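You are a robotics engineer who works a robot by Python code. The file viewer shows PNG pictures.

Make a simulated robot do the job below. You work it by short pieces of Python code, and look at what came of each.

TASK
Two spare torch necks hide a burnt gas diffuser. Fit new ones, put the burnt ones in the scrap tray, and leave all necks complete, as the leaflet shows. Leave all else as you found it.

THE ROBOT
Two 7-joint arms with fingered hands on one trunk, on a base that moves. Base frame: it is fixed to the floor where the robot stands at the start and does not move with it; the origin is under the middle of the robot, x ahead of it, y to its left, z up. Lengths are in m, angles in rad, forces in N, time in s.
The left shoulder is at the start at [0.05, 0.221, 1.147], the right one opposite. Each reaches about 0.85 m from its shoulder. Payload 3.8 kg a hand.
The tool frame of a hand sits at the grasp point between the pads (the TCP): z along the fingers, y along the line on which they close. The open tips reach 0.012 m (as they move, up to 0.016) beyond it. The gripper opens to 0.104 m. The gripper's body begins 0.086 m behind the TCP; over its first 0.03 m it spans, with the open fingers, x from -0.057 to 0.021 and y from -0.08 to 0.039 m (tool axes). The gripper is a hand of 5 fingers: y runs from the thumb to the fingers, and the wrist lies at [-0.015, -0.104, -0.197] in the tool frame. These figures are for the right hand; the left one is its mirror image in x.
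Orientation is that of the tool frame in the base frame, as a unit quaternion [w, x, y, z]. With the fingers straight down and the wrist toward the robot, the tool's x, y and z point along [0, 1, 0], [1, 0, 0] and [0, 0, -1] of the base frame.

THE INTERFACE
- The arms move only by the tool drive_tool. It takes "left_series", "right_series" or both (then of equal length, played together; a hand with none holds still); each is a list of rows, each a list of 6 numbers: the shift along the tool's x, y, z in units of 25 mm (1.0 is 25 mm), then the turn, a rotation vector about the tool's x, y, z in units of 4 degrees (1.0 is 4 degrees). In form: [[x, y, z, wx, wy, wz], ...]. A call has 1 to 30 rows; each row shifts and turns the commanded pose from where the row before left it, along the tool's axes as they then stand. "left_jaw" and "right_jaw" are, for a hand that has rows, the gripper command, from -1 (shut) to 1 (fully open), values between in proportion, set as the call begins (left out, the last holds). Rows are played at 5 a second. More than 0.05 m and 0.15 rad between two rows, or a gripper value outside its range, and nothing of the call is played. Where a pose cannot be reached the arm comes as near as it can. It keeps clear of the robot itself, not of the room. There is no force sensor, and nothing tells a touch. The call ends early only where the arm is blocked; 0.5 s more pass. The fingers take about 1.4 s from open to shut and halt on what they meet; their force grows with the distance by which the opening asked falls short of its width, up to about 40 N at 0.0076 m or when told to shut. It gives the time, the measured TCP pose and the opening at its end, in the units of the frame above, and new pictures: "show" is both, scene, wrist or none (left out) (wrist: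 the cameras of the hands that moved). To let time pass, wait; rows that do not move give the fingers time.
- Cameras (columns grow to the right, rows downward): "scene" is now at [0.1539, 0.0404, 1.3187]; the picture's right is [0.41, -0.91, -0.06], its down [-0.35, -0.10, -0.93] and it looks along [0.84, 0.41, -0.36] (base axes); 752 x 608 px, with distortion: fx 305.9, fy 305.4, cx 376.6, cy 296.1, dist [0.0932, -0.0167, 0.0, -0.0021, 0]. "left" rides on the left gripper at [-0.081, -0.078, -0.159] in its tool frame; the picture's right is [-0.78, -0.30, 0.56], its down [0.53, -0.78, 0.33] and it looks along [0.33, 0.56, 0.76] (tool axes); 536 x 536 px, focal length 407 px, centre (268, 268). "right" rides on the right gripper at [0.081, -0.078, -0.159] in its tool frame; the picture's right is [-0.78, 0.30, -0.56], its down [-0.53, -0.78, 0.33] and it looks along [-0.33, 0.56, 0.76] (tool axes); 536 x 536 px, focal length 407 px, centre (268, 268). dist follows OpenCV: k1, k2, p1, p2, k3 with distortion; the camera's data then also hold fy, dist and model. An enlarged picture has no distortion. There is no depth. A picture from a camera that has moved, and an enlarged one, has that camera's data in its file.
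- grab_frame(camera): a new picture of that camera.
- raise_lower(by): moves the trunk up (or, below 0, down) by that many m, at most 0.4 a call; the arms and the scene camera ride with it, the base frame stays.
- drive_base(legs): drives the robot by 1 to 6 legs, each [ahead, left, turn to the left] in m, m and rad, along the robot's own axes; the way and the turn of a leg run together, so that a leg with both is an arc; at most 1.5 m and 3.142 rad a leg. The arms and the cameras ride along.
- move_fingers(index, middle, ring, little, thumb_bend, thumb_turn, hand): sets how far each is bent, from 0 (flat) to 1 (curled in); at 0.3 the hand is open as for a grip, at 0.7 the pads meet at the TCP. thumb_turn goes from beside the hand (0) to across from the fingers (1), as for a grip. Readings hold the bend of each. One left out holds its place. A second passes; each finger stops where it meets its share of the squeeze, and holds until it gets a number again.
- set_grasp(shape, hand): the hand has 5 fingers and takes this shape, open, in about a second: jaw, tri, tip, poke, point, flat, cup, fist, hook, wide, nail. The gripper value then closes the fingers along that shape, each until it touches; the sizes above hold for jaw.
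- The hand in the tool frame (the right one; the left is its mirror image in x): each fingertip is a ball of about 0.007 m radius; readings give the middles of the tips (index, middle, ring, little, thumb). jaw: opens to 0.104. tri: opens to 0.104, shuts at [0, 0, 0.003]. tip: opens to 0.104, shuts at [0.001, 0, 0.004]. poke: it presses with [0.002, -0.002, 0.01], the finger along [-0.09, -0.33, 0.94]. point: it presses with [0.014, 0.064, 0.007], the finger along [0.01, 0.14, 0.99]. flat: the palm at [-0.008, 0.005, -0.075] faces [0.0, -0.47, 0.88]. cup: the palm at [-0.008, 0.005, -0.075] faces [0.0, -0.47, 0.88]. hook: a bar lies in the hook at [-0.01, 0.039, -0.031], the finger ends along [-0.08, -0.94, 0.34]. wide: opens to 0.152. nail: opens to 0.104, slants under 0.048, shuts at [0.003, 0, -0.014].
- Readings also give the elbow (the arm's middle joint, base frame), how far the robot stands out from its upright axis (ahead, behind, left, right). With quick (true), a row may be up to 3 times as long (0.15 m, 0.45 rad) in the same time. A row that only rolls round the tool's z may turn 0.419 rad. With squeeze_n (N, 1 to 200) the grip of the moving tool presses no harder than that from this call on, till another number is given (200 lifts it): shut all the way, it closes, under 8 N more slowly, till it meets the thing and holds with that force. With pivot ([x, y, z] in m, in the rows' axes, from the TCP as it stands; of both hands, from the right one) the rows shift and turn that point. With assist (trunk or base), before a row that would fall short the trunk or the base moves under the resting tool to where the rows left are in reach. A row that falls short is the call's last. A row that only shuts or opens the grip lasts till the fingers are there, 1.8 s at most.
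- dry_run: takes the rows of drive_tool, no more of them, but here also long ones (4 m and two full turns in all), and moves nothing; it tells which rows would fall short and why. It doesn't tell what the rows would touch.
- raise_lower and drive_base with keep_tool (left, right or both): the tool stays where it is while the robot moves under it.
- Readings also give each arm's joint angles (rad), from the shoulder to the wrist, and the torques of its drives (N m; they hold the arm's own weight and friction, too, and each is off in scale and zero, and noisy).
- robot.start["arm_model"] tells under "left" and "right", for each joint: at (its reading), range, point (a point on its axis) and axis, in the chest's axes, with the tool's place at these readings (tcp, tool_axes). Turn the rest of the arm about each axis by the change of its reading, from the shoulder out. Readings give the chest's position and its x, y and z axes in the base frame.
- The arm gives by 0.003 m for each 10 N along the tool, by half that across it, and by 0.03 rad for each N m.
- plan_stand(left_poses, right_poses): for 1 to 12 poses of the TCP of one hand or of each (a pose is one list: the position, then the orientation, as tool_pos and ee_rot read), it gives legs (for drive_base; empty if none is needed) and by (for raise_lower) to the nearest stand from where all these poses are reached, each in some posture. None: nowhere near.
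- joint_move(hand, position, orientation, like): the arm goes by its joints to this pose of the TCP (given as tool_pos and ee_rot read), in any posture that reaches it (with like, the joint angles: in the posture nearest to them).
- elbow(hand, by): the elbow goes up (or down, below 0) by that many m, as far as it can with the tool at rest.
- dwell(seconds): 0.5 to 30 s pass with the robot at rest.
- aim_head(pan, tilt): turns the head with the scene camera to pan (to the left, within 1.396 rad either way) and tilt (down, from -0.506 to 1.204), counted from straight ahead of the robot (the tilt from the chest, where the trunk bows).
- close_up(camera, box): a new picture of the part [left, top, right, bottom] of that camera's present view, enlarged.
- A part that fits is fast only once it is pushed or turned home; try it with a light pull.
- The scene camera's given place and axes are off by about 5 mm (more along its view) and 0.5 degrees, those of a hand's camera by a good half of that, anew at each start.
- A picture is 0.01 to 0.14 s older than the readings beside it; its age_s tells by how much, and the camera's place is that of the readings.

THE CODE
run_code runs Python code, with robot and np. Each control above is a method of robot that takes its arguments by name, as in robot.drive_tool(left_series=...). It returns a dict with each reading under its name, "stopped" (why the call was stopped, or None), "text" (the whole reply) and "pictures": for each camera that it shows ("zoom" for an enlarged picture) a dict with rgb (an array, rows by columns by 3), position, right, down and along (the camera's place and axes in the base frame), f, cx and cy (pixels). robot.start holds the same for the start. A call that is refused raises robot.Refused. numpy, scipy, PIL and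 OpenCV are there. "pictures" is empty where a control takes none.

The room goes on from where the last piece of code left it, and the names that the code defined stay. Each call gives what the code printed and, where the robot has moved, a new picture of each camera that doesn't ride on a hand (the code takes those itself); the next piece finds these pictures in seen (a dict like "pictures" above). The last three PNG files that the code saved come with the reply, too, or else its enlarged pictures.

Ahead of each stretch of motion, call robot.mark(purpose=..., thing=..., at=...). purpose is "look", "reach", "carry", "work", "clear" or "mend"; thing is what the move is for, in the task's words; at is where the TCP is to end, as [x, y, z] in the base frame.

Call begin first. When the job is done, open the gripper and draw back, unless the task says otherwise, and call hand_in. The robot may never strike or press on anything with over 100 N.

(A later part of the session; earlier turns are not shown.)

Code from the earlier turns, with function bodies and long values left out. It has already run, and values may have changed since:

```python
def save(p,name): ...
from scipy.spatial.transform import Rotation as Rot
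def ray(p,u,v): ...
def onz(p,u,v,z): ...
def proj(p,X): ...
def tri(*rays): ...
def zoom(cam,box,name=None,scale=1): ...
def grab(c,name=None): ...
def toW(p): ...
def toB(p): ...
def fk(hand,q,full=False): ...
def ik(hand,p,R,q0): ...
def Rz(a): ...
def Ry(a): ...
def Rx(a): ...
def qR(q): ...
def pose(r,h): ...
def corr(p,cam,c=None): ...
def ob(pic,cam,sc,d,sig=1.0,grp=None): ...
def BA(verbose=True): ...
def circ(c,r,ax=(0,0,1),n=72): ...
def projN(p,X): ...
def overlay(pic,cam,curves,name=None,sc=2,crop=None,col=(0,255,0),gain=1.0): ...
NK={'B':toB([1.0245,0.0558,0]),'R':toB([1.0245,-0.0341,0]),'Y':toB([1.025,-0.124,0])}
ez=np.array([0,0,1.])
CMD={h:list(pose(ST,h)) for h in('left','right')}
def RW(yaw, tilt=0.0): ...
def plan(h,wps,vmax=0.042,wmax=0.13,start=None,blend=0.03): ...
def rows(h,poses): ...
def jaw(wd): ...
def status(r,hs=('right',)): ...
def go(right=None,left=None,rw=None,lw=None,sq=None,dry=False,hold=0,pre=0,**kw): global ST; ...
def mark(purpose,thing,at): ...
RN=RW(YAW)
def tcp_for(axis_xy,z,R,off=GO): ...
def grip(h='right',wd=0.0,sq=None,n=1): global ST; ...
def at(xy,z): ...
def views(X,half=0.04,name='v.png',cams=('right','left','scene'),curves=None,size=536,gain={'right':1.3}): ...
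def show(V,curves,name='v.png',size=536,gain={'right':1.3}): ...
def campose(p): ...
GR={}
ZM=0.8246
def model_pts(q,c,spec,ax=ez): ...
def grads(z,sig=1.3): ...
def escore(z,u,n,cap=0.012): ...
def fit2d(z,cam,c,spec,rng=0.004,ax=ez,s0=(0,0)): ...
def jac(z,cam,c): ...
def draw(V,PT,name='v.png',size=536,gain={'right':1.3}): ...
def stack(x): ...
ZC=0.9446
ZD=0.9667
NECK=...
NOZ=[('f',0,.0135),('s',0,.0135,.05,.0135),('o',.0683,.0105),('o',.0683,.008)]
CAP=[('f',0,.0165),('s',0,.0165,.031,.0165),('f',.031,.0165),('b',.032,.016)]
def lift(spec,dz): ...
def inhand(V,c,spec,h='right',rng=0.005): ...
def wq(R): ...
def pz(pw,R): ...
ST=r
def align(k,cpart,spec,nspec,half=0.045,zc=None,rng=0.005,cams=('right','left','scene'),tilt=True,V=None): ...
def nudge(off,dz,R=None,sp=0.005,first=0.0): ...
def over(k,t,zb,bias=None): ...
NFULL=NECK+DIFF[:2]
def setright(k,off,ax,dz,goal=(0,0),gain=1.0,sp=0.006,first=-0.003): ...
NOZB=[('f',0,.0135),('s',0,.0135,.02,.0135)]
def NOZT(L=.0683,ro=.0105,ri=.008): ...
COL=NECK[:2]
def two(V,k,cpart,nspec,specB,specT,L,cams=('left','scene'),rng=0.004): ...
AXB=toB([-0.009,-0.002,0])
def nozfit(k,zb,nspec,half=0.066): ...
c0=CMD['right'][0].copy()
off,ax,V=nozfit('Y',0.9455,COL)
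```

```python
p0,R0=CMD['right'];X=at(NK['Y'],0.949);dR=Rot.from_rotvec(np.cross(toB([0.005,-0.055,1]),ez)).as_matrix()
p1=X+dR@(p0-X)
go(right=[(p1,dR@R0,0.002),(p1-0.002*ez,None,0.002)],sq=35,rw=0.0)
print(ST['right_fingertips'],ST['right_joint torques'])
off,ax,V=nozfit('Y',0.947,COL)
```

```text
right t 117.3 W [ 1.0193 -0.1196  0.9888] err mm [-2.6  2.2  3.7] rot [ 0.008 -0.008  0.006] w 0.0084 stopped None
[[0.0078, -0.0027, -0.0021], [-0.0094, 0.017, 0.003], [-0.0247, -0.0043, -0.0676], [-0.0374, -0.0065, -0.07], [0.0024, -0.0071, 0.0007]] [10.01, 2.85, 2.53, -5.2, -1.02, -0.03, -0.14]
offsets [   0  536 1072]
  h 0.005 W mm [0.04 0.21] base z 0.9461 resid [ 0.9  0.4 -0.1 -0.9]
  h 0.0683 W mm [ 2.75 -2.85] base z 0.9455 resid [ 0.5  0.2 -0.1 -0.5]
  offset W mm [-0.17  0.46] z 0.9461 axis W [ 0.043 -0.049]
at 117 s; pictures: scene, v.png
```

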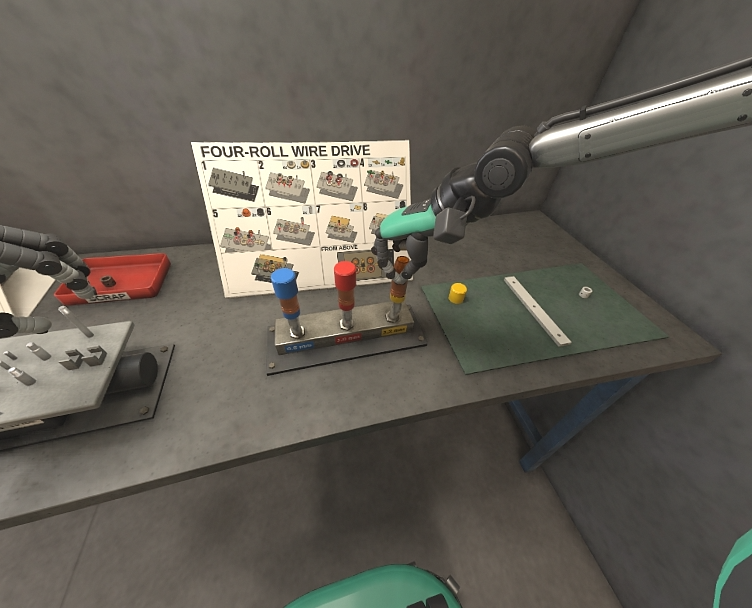

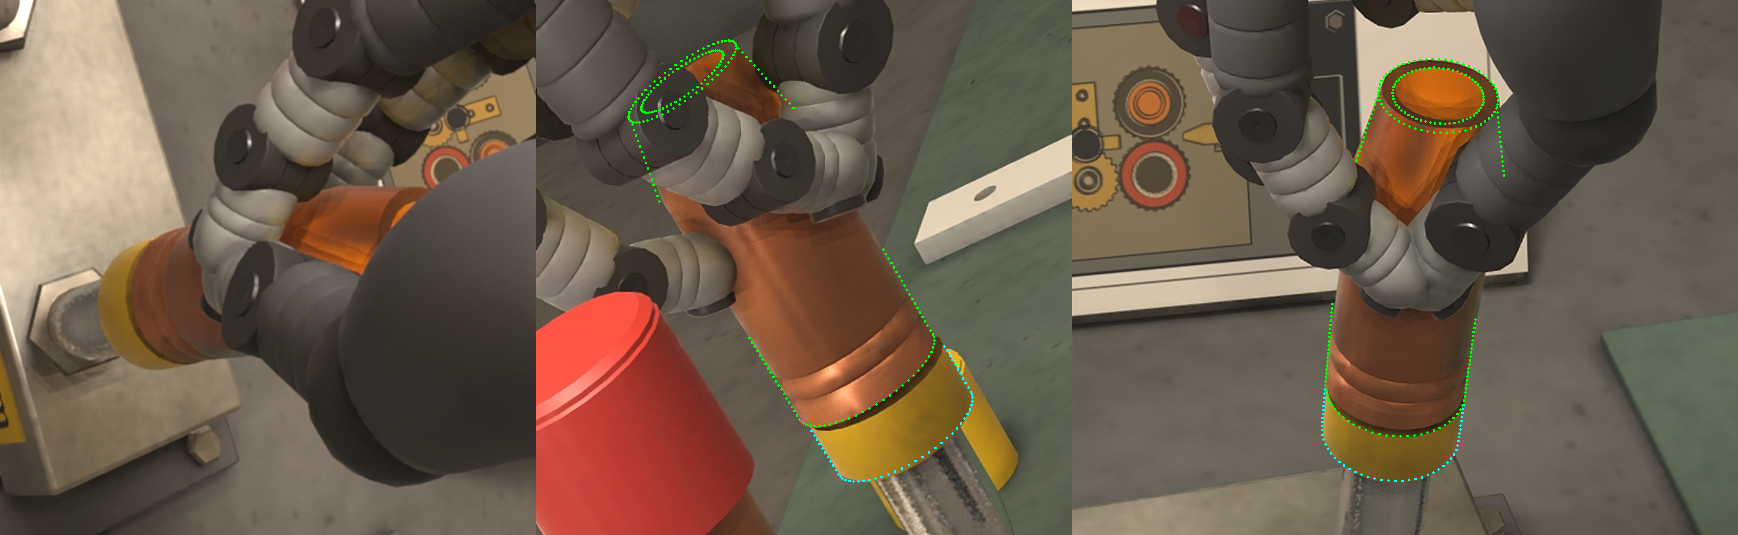

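```python
p=at(NK['Y'],0.989)+RN@np.array([-0.0005,0.001,0])
mark('mend','nozzle on the yellow neck',p)
go(right=[(p,RN,0.003)],rw=0.046,sq=25,pre=3,hold=1)
print(ST['right_fingertips'],ST['right_joint torques'])
off,ax,V=nozfit('Y',0.946,COL)
t,X,u,sc=inhand(V,at(NK['Y'],ZC),NOZ);print('nozzle in tool',t,toW(X),sc)
```

```text
right t 119.6 W [ 1.0271 -0.1232  0.9883] err mm [-0.9  0.3 -0.7] rot [-0.006 -0.003 -0.001] w 0.0461 stopped None
[[0.0092, 0.0296, 0.0037], [-0.0089, 0.0299, 0.0043], [-0.0246, -0.0073, -0.0561], [-0.0368, -0.0081, -0.0622], [-0.0003, -0.0307, 0.0026]] [12.15, 4.71, 7.01, -2.68, -0.01, 0.79, 0.06]
offsets [   0  536 1072]
  h 0.005 W mm [0.26 0.15] base z 0.9461 resid [ 0.7  0.3 -0.1 -0.7]
  h 0.0683 W mm [ 2.22 -2.73] base z 0.9453 resid [ 0.3  0.1 -0.  -0.3]
  offset W mm [0.11 0.38] z 0.9461 axis W [ 0.031 -0.046]
nozzle in tool [ 0.0003 -0.0007  0.0443] [ 1.0259 -0.1224  0.9446] 0.63848030529962
at 120 s; pictures: scene, v.png
```

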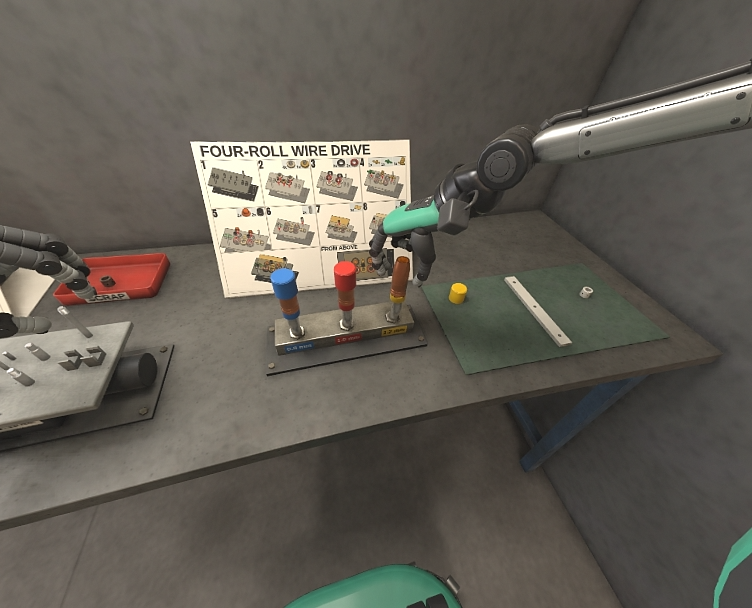

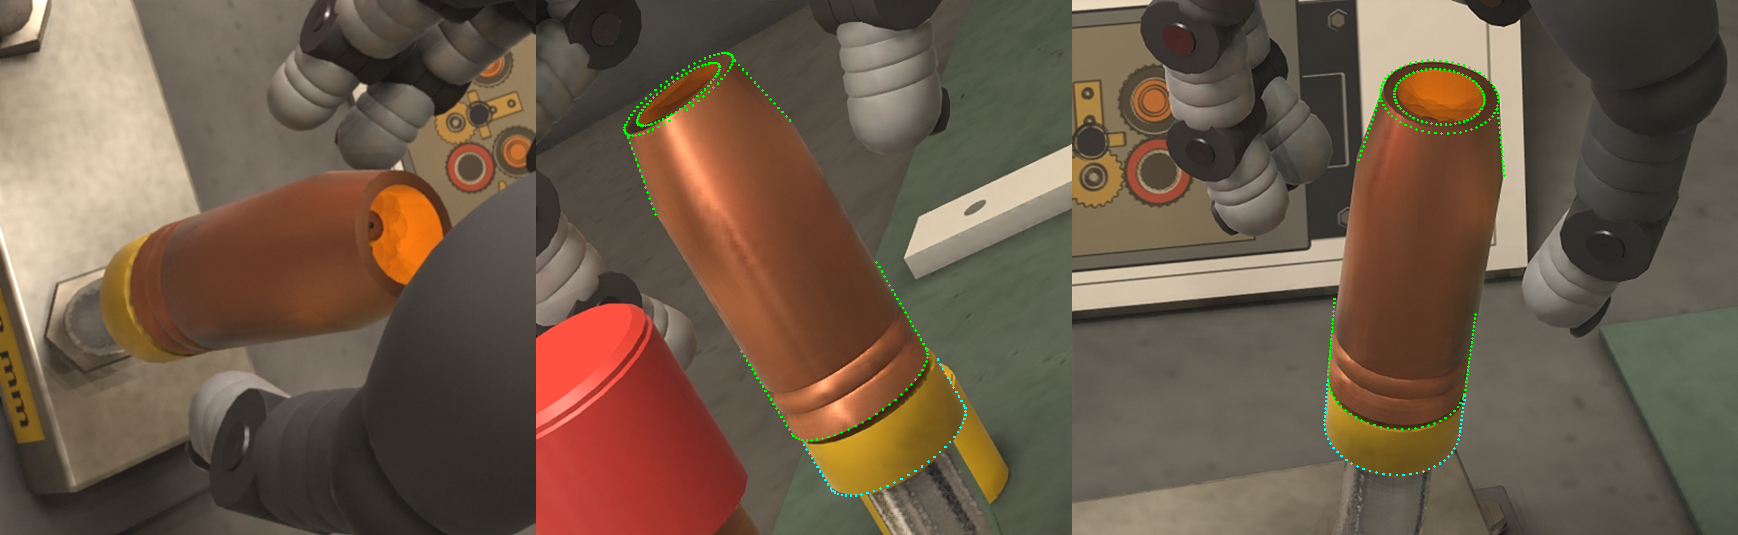

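```python
tc,X,u,sc=inhand(V,at(NK['Y'],ZD),COL);print('neck axis in tool',tc,sc)
lean=RN.T@(off*[1,1,0]+ax*[1,1,0]*0.04);print('nozzle at grip height, from the axis, tool',lean)
d=np.array([tc[0]+lean[0]-0.0008,tc[1]+lean[1]+0.001,0.001]);print(d)
go(right=[(CMD['right'][0]+RN@d,RN,0.003)],rw=0.0,sq=22,hold=5)
print(ST['right_fingertips'],ST['right_joint torques'])
off,ax,V=nozfit('Y',0.946,COL)
```

```text
neck axis in tool [ 0.0009 -0.0013  0.0222] 1.4811681623260011
nozzle at grip height, from the axis, tool [-0.0022  0.0002  0.    ]
[-0.0021 -0.0001  0.001 ]
right t 122.6 W [ 1.0285 -0.1242  0.9878] err mm [-0.9  0.8 -0.2] rot [-0.001  0.003  0.001] w 0.0158 stopped None
[[0.01, 0.0136, 0.0047], [-0.0089, 0.0147, 0.0035], [-0.0247, -0.0047, -0.065], [-0.0369, -0.0068, -0.0696], [-0.0004, -0.0174, 0.0033]] [12.62, 3.97, 6.62, -4.0, -0.29, 0.76, -0.03]
offsets [   0  536 1072]
  h 0.005 W mm [0.22 0.17] base z 0.9462 resid [ 0.8  0.3 -0.1 -0.8]
  h 0.0683 W mm [ 2.39 -2.57] base z 0.9455 resid [ 0.3  0.1 -0.  -0.3]
  offset W mm [0.05 0.39] z 0.9462 axis W [ 0.035 -0.044]
at 123 s; pictures: scene, v.png
```

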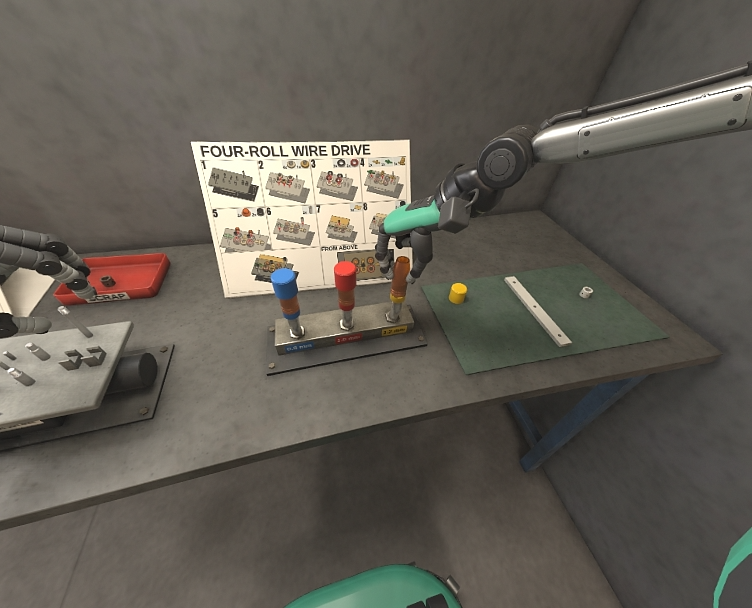

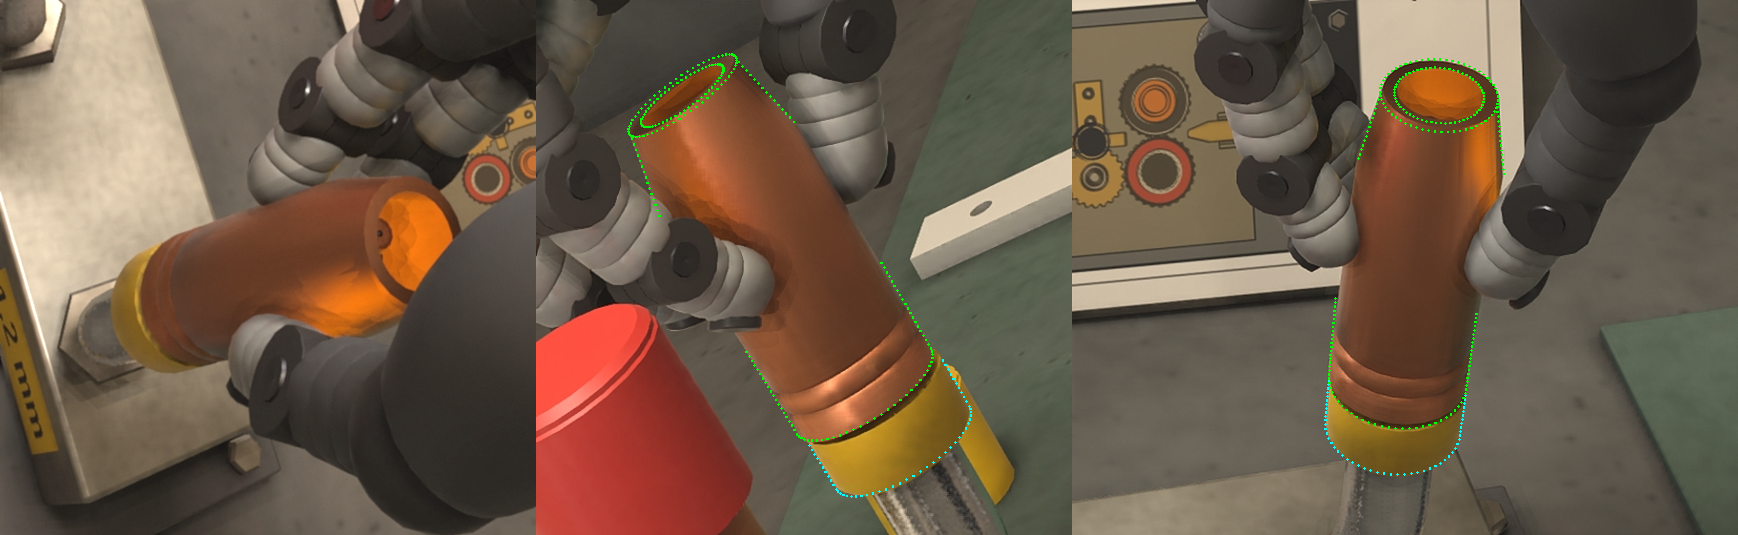

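```python
p0,R0=CMD['right'];X=at(NK['Y'],0.946);dR=Rot.from_rotvec(np.cross(ax,ez)).as_matrix()
p1=X+dR@(p0-X)
mark('work','nozzle on the yellow neck',p1-0.003*ez)
go(right=[(p1-0.001*ez,dR@R0,0.0012),(p1-0.003*ez,None,0.002)])
print(ST['right_fingertips'],ST['right_joint torques'])
off,ax,V=nozfit('Y',0.9455,COL)
```

```text
right t 123.8 W [ 1.0275 -0.1242  0.9865] err mm [-0.1 -0.9  1.4] rot [ 0.003 -0.003  0.001] w 0.0158 stopped None
[[0.0102, 0.0126, 0.0033], [-0.0089, 0.0147, 0.0035], [-0.0247, -0.0047, -0.065], [-0.0369, -0.0068, -0.0696], [-0.0004, -0.0174, 0.0033]] [9.48, 4.9, 5.33, -2.63, -0.03, 0.45, -0.04]
offsets [   0  536 1072]
  h 0.005 W mm [0.46 0.09] base z 0.9457 resid [ 0.5  0.2 -0.1 -0.5]
  h 0.0683 W mm [ 2.06 -1.41] base z 0.9453 resid [ 0.4  0.1 -0.1 -0.3]
  offset W mm [0.33 0.21] z 0.9457 axis W [ 0.025 -0.024]
at 124 s; pictures: scene, v.png
```

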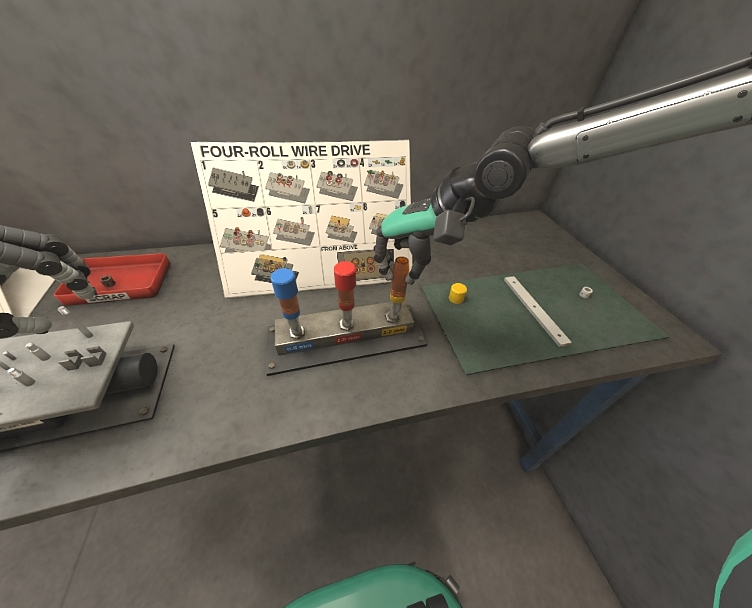

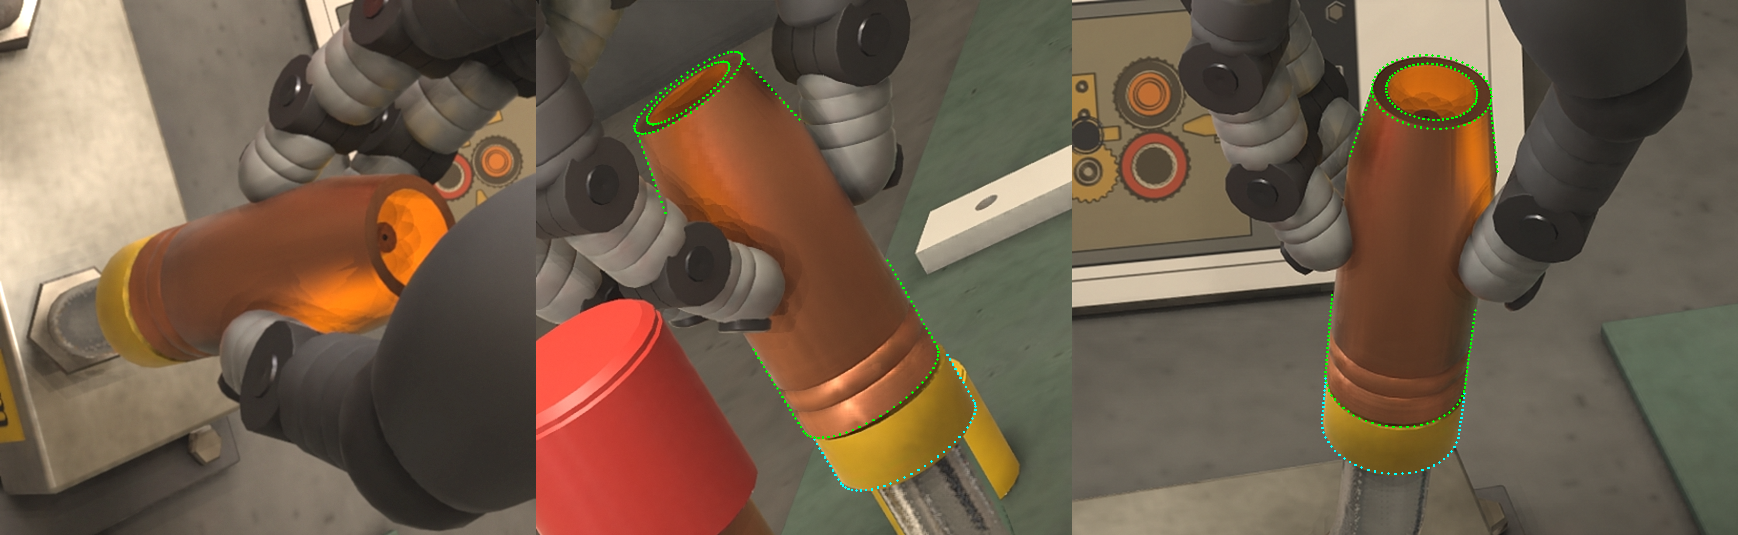

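```python
p0,R0=CMD['right'];dR=Rot.from_rotvec(np.cross(ax,ez)*0.5).as_matrix()
p1=p0-ax*[1,1,0]*0.042
go(right=[(p1-0.001*ez,dR@R0,0.0012),(p1-0.002*ez,None,0.002)])
print(ST['right_fingertips'],ST['right_joint torques'])
off,ax,V=nozfit('Y',0.9455,COL)
```

```text
right t 125.0 W [ 1.0267 -0.121   0.9863] err mm [0.6 1.4 3.2] rot [ 0.001 -0.008  0.005] w 0.0161 stopped None
[[0.0102, 0.0126, 0.0033], [-0.0101, 0.0149, 0.0031], [-0.0247, -0.0047, -0.065], [-0.0369, -0.0068, -0.0696], [-0.0004, -0.0174, 0.0033]] [8.5, 4.94, 4.9, -2.09, 0.05, 0.39, 0.04]
offsets [   0  536 1072]
  h 0.005 W mm [0.67 0.03] base z 0.9453 resid [ 0.2  0.1 -0.  -0.2]
  h 0.0683 W mm [0.08 0.16] base z 0.9448 resid [ 0.3  0.1 -0.  -0.3]
  offset W mm [0.72 0.02] z 0.9453 axis W [-0.01   0.002]
at 125 s; pictures: scene, v.png
```

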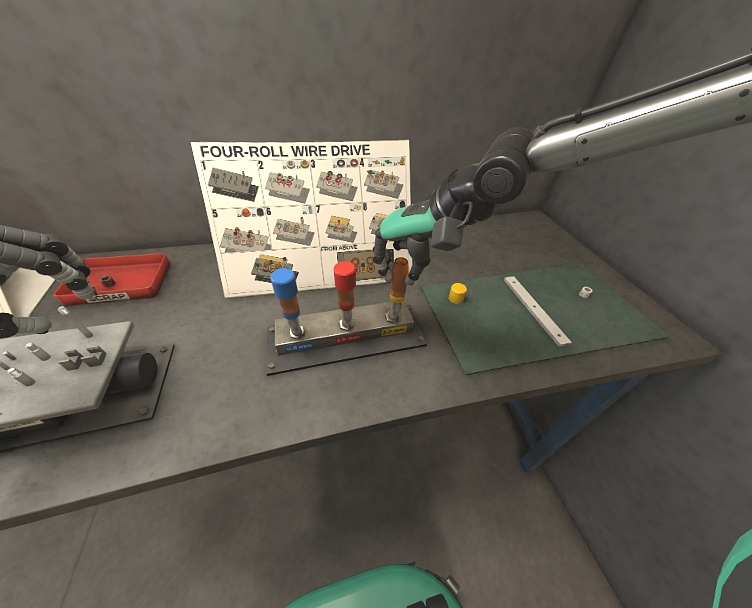

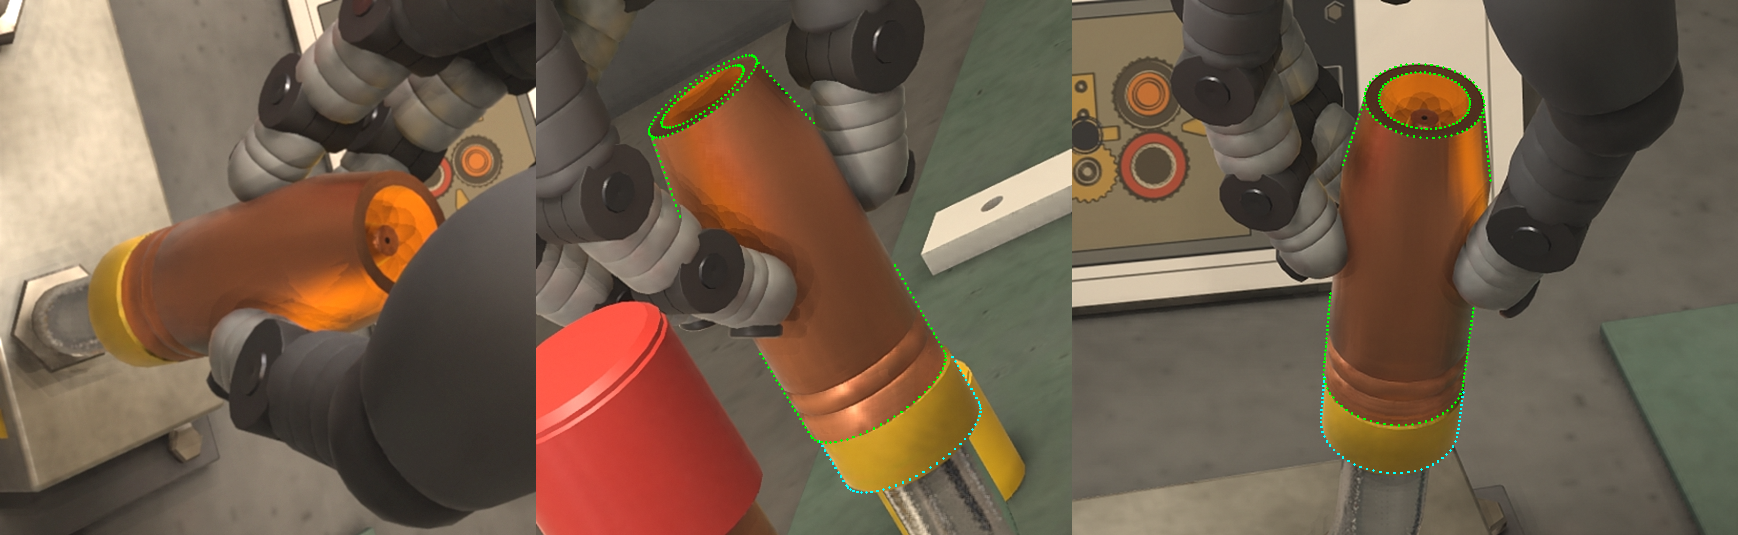

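```python
c0=CMD['right'][0].copy();mark('work','light pull on the nozzle of the yellow neck',c0+0.005*ez)
go(right=[(c0+0.005*ez,None,0.002)])
print(ST['right_fingertips'],ST['right_joint torques'])
off,ax,V=nozfit('Y',0.9455,COL)
```

```text
right t 126.2 W [ 1.0258 -0.1212  0.9867] err mm [-0.4  1.2 -1.4] rot [ 0.001 -0.004  0.005] w 0.0156 stopped None
[[0.0095, 0.0132, 0.0042], [-0.0102, 0.0146, 0.0043], [-0.0247, -0.0047, -0.065], [-0.0369, -0.0068, -0.0696], [-0.0004, -0.0174, 0.0033]] [12.64, 3.58, 7.13, -2.78, 0.13, 0.77, 0.05]
offsets [   0  536 1072]
  h 0.005 W mm [ 0.69 -0.01] base z 0.9453 resid [ 0.2  0.1 -0.  -0.2]
  h 0.0683 W mm [-0.04  0.16] base z 0.9448 resid [ 0.3  0.1 -0.  -0.3]
  offset W mm [ 0.75 -0.02] z 0.9453 axis W [-0.012  0.003]
at 126 s; pictures: scene, v.png
```

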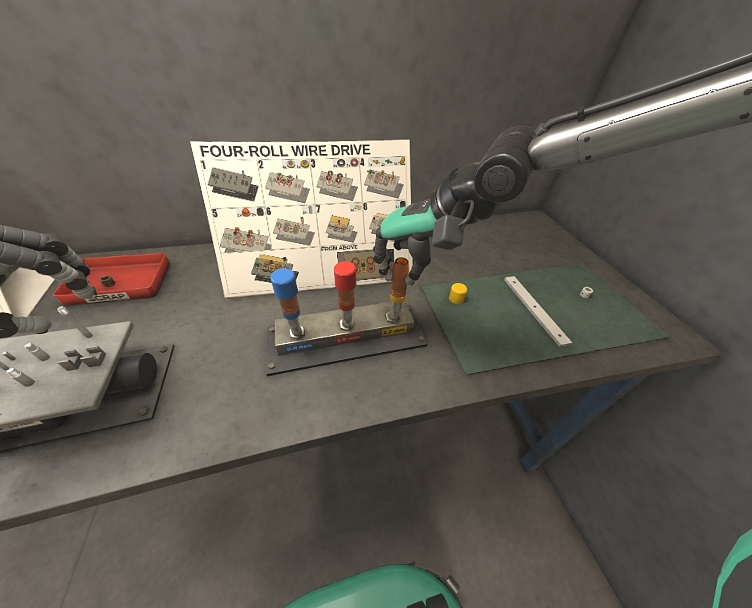

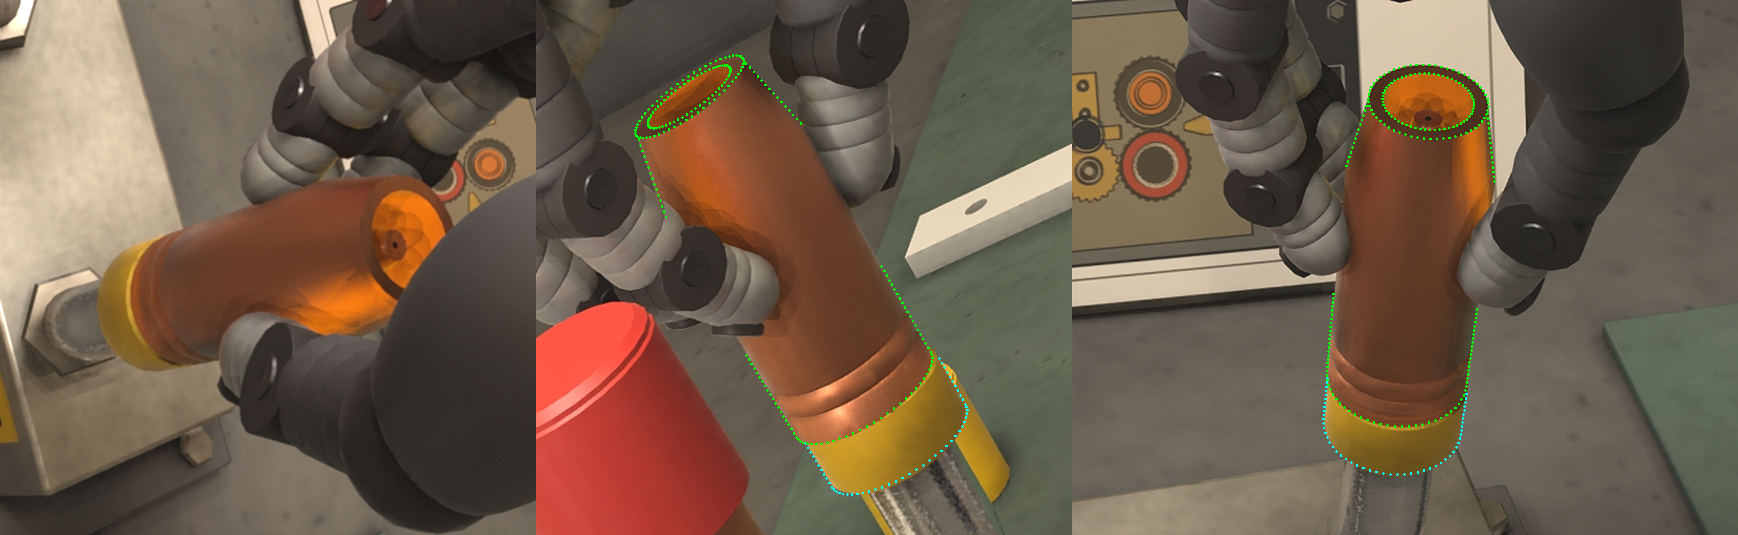

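```python
c0=CMD['right'][0].copy()
go(right=[(c0+0.0017*ez,None,0.002)])
print(ST['right_fingertips'],ST['right_joint torques'])
off,ax,V=nozfit('Y',0.9455,COL)
```

```text
right t 127.0 W [ 1.0257 -0.1213  0.9872] err mm [-0.4  1.  -2.6] rot [0.001 0.001 0.005] w 0.0152 stopped None
[[0.0095, 0.0132, 0.0042], [-0.0102, 0.0146, 0.0043], [-0.0247, -0.0047, -0.065], [-0.0369, -0.0068, -0.0696], [-0.0004, -0.0174, 0.0033]] [14.55, 3.56, 8.3, -3.6, -0.03, 1.27, 0.1]
offsets [   0  536 1072]
  h 0.005 W mm [ 0.72 -0.01] base z 0.9453 resid [ 0.2  0.1 -0.  -0.2]
  h 0.0683 W mm [-0.17  0.01] base z 0.9449 resid [ 0.3  0.1 -0.  -0.3]
  offset W mm [ 0.79 -0.01] z 0.9453 axis W [-0.014  0.   ]
at 127 s; pictures: scene, v.png
```

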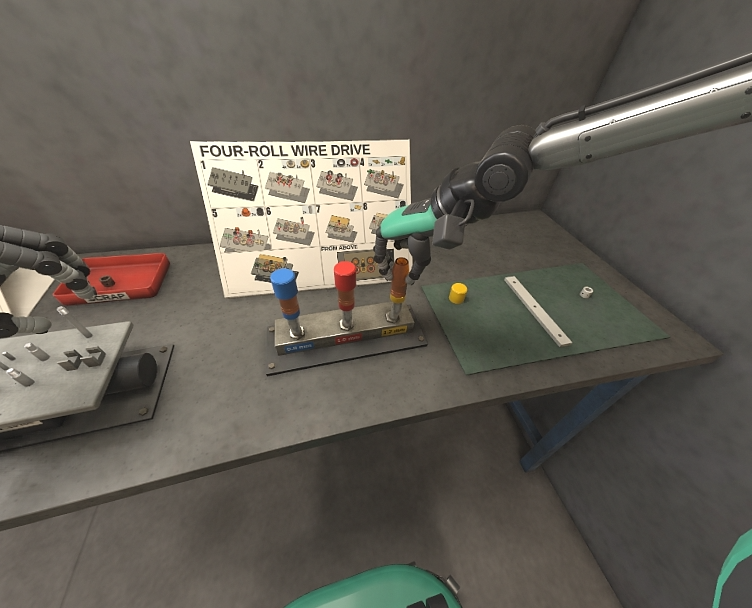

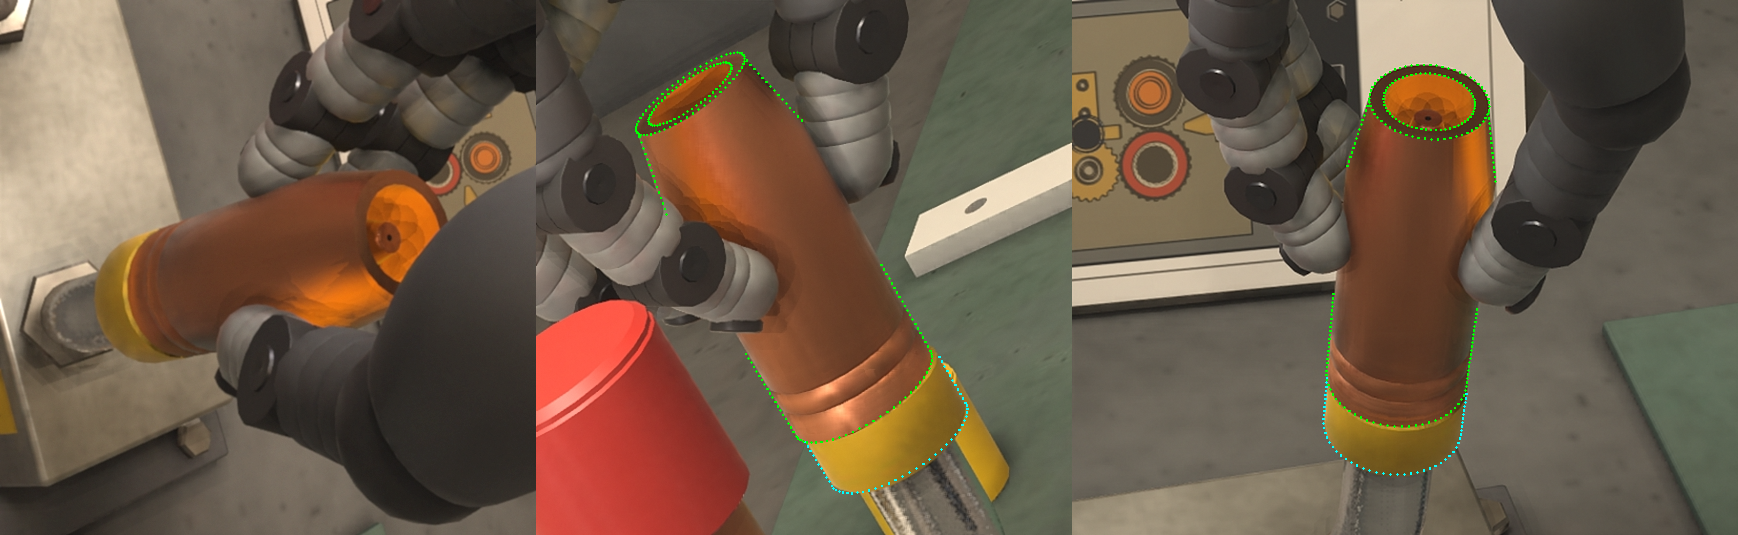

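```python
mark('clear','nozzle on the yellow neck',at(NK['Y'],1.045))
c0=CMD['right'][0].copy()
g=GR['capY']['xy']-RN@np.array([0,-0.001,0]);p=at(g,ZM+0.022)
go(right=[(c0-0.002*ez,None,0.002)],rw=0.05,hold=1)
mark('reach','yellow cap',p)
go(right=[(at(NK['Y'],1.045),RN,0.02),(at(0.45*c0+0.55*g,1.04),RN,0.04),(at(g,0.94),RN),(at(g,0.885),RN,0.03),(p,RN,0.016)])
V=views(at(g,ZM+0.02),0.05,cams=('right','scene'))
t,X,u,sc=inhand(V,at(GR['capY']['xy'],ZM),CAP);print('cap in tool',t,toW(X),sc)
draw(V,{'right':[(u,(0,255,0))]})
Vn=views(at(NK['Y'],0.975),0.05,name='w.png',cams=('left','scene'))
```

```text
right t 129.2 W [ 1.0262 -0.1219  0.9877] err mm [ 0.   0.5 -0.1] rot [ 0.    -0.001  0.003] w 0.0493 stopped None
right t 132.5 W [ 1.0961 -0.2906  0.8452] err mm [-4.8  0.6 -1.4] rot [-0.003  0.002  0.001] w 0.0493 stopped None
offsets [  0 536]
cap in tool [-0.0012 -0.0009  0.021 ] [ 1.0985 -0.2928  0.8246] 1.4383176892156446
offsets [  0 536]
at 132 s; pictures: scene, v.png, w.png
```

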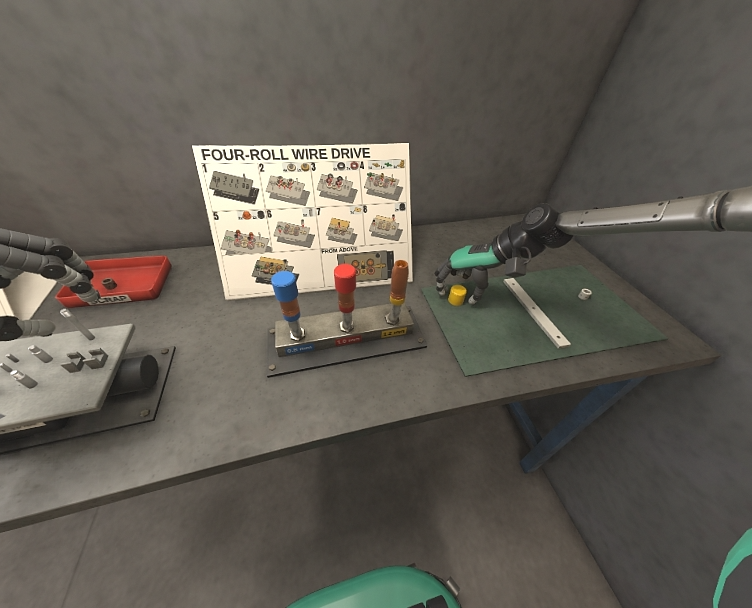

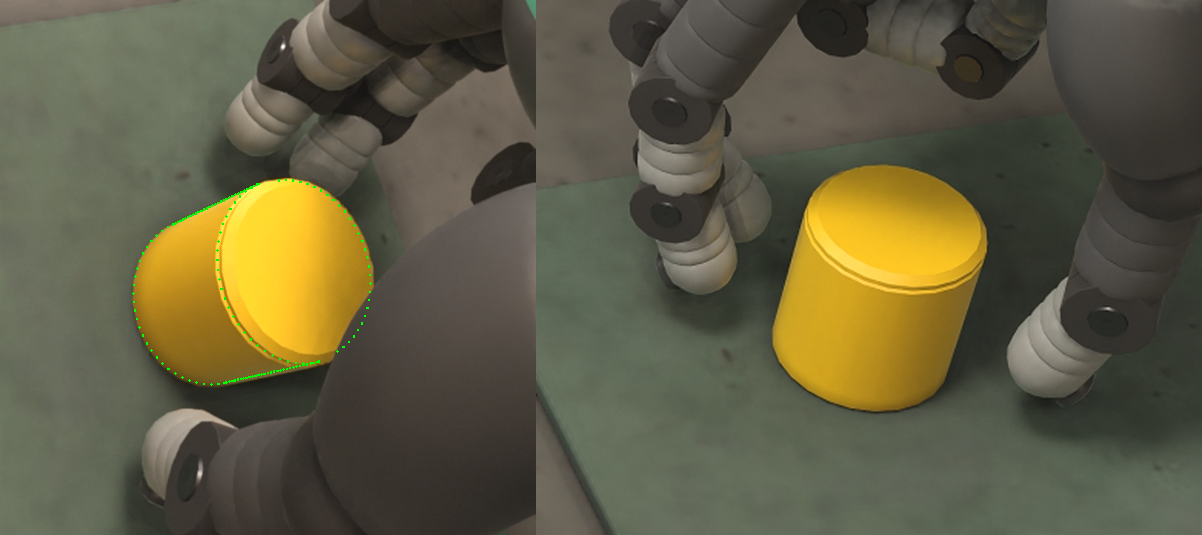

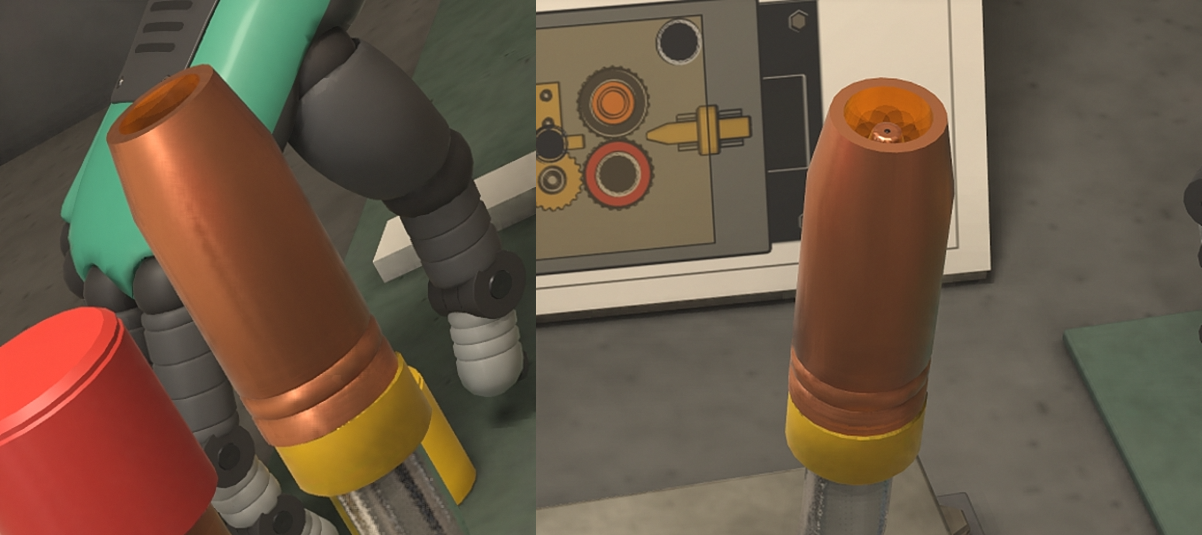

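```python
go(right=[(CMD['right'][0]+RN@np.array([t[0]-0.0008,0,-0.001]),RN,0.003)],rw=0.0,sq=20,hold=4);print(ST['right_fingertips'])
V=views(at(g,ZM+0.02),0.05,cams=('right',))
t,X,u,sc=inhand(V,at(GR['capY']['xy'],ZM),CAP);print('cap in tool',t,toW(X),sc)
BIAS=np.array([0.0005,0.0])
pH=over('Y',t,1.018);c0=CMD['right'][0].copy()
mark('carry','yellow cap to the yellow neck',at(pH,1.004))
go(right=[(at(c0,0.87),RN,0.012),(at(c0,0.94),RN,0.035),(at(0.55*c0+0.45*pH,1.055),RN),(at(pH,1.06),RN,0.03),(pH,RN,0.012)])
print(ST['right_fingertips'])
CAPB=[('f',0,.0165),('s',0,.0165,.014,.0165)];CAPT=[('f',.031,.0165),('b',.032,.016),('s',.02,.0165,.031,.0165),('f',.033,.015)]
NNOZ=COL+lift([('s',0,.0135,.03,.0135)],ZC-ZD)
def capfit(k,zb):
    V=views(at(NK[k],(zb+0.033+0.933)/2),max(0.05,(zb+0.033-0.933)/2+0.006),cams=('right','left','scene'))
    off,ax=two(V,k,at(NK[k],zb),NNOZ,CAPB,CAPT,.032);return off,ax,V
print('reference, as found:');two(GR['capY']['V'],'Y',at(NK['Y'],0.9817),lift([('s',0,.0135,.03,.0135),('f',0,.0135)],ZC-ZD),CAPB,CAPT,.032)
off,ax,V=capfit('Y',1.018)
```

```text
right t 134.7 W [ 1.1011 -0.2924  0.8472] err mm [-1.2  0.3 -0.4] rot [-0.002  0.001  0.001] w 0.0246 stopped None
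[[0.0089, 0.0171, 0.004], [-0.0099, 0.0191, 0.0037], [-0.025, -0.007, -0.0628], [-0.0356, -0.0061, -0.0685], [0.0, -0.0227, 0.0029]]
offsets [0]
cap in tool [-0.0019 -0.0007  0.023 ] [ 1.1028 -0.2926  0.8246] 1.2247739689671322
right t 137.8 W [ 1.0255 -0.121   1.0393] err mm [-1.   1.  -0.9] rot [ 0.002 -0.001  0.001] w 0.0239 stopped None
[[0.009, 0.0164, 0.0041], [-0.0094, 0.0185, 0.0045], [-0.0252, -0.0045, -0.0669], [-0.0373, -0.0054, -0.0709], [0.0, -0.0227, 0.0029]]
reference, as found:
  h 0.005 W mm [-0.03 -0.69] base z 0.981 resid [ 0.1  0.  -0.  -0.1]
  h 0.032 W mm [-0.17 -0.67] base z 0.9825 resid [ 0.2  0.  -0.  -0.2]
  offset W mm [-0.  -0.7] z 0.981 axis W [-0.005  0.001]
offsets [   0  536 1072]
  h 0.005 W mm [-2.29  0.9 ] base z 1.0196 resid [ 0.2  0.1 -0.  -0.2]
  h 0.032 W mm [-2.08  0.8 ] base z 1.0211 resid [ 0.4  0.2 -0.1 -0.4]
  offset W mm [-2.33  0.92] z 1.0196 axis W [ 0.008 -0.004]
at 138 s; pictures: scene, v.png
```

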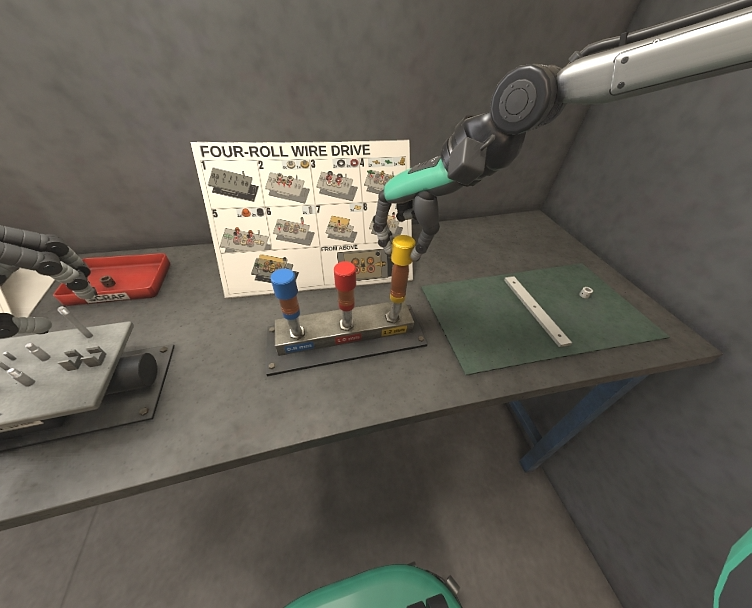

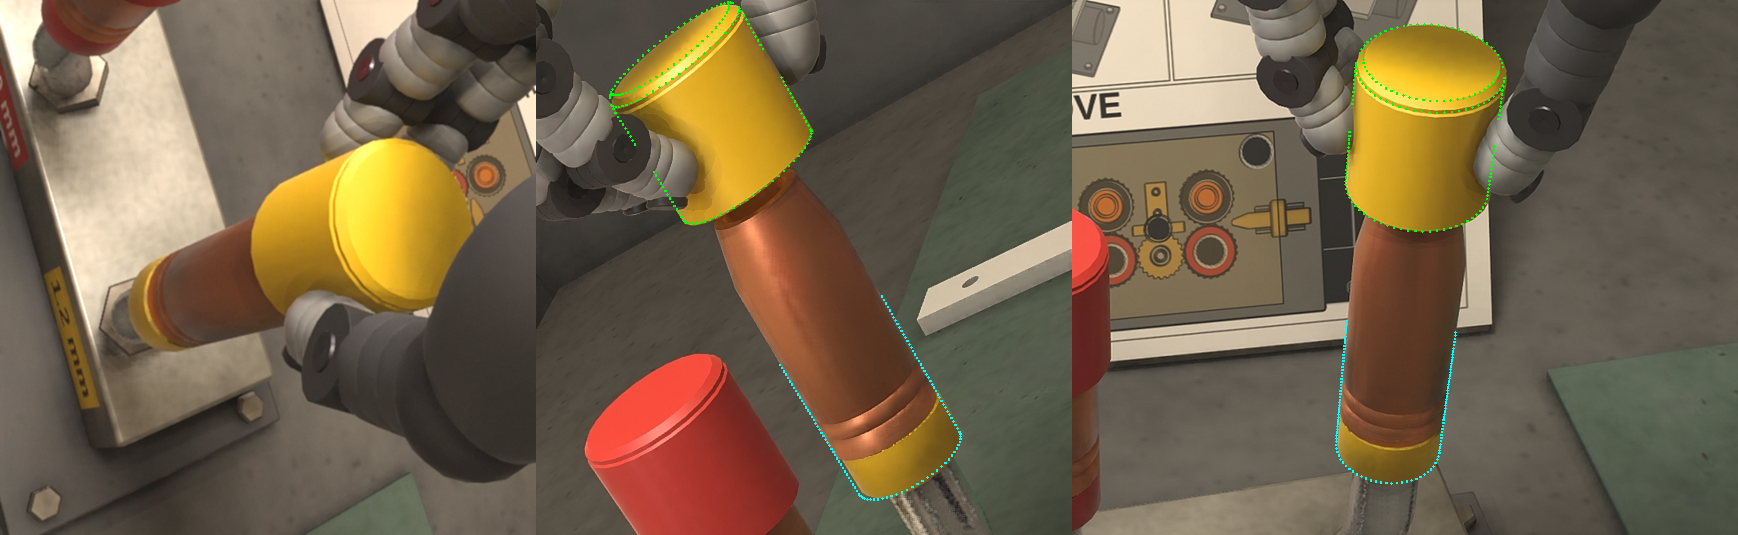

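```python
mark('work','yellow cap on the yellow neck',CMD['right'][0]-0.04*ez)
nudge(off*0.9,-0.030,first=-0.004,sp=0.007);print(ST['right_fingertips'],ST['right_joint torques'])
off,ax,V=capfit('Y',0.9895)
```

```text
right t 139.7 W [ 1.0275 -0.1227  1.0106] err mm [-1.1  0.1  0.4] rot [ 0.002 -0.001  0.001] w 0.0239 stopped None
[[0.009, 0.0164, 0.0041], [-0.0094, 0.0185, 0.0045], [-0.0252, -0.0045, -0.0669], [-0.0373, -0.0054, -0.0709], [0.0, -0.0227, 0.0029]] [11.87, 4.61, 6.86, -3.45, 0.07, 0.82, 0.06]
offsets [   0  536 1072]
  h 0.005 W mm [ 0.04 -0.02] base z 0.9905 resid [ 0.2  0.1 -0.  -0.2]
  h 0.032 W mm [ 0.06 -0.23] base z 0.9917 resid [ 0.3  0.1 -0.  -0.3]
  offset W mm [0.04 0.02] z 0.9905 axis W [ 0.001 -0.008]
at 140 s; pictures: scene, v.png
```

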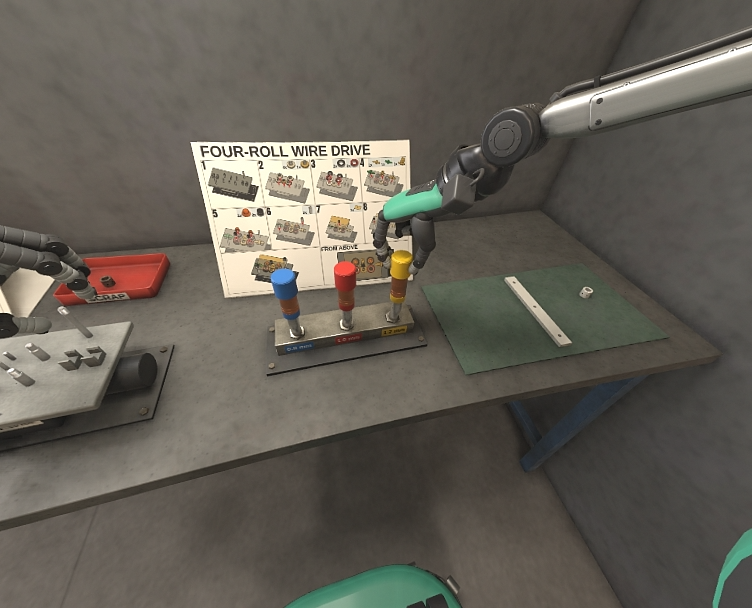

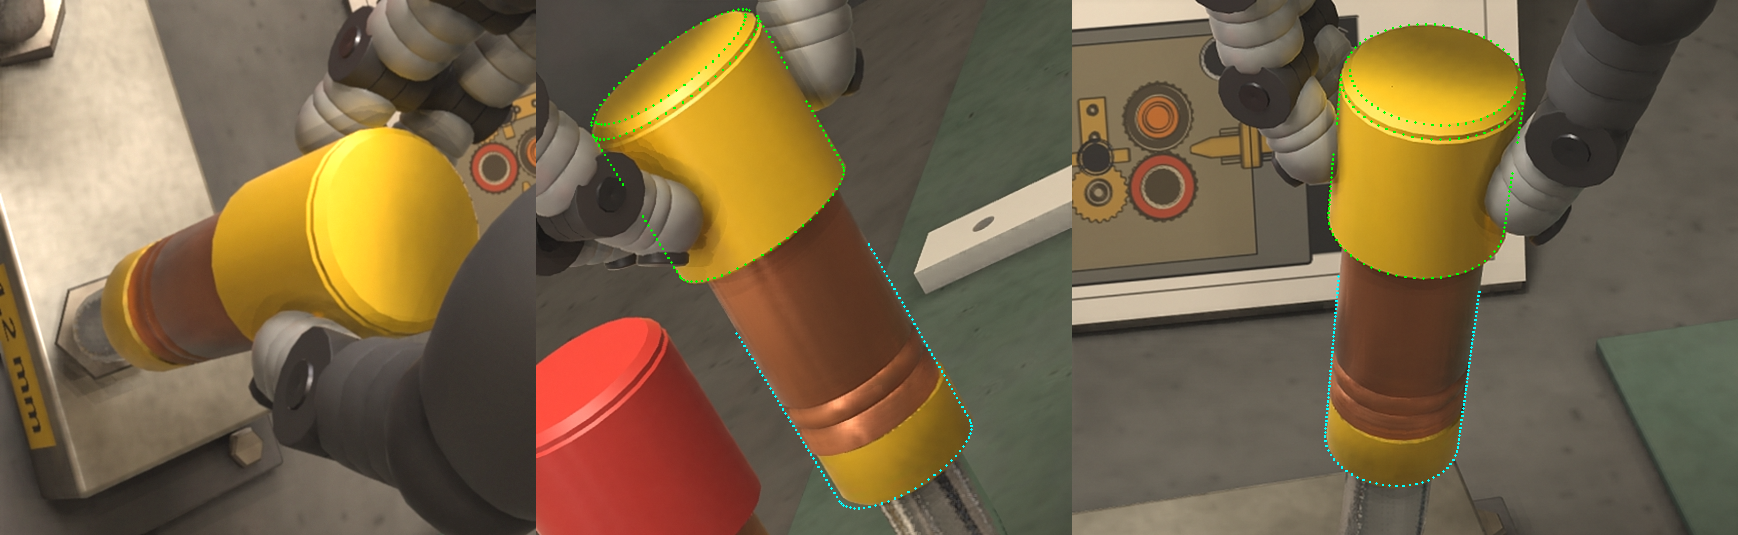

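```python
go(right=[(CMD['right'][0]-0.0135*ez,None,0.004)]);print(ST['right_fingertips'],ST['right_joint torques'])
off,ax,V=capfit('Y',0.982)
```

```text
right t 141.1 W [ 1.0274 -0.1213  1.0006] err mm [-1.2  1.5  3.9] rot [ 0.003 -0.006  0.001] w 0.0241 stopped None
[[0.008, 0.0155, 0.0039], [-0.0094, 0.0185, 0.0045], [-0.0252, -0.0045, -0.0669], [-0.0373, -0.0054, -0.0709], [-0.0002, -0.0222, 0.0035]] [8.69, 5.16, 3.81, -1.43, -0.02, -0.1, -0.02]
offsets [   0  536 1072]
  h 0.005 W mm [0.5  0.58] base z 0.9821 resid [ 0.2  0.1 -0.  -0.2]
  h 0.032 W mm [0.51 0.57] base z 0.9835 resid [ 0.3  0.1 -0.  -0.3]
  offset W mm [0.5  0.59] z 0.9821 axis W [ 0. -0.]
at 141 s; pictures: scene, v.png
```

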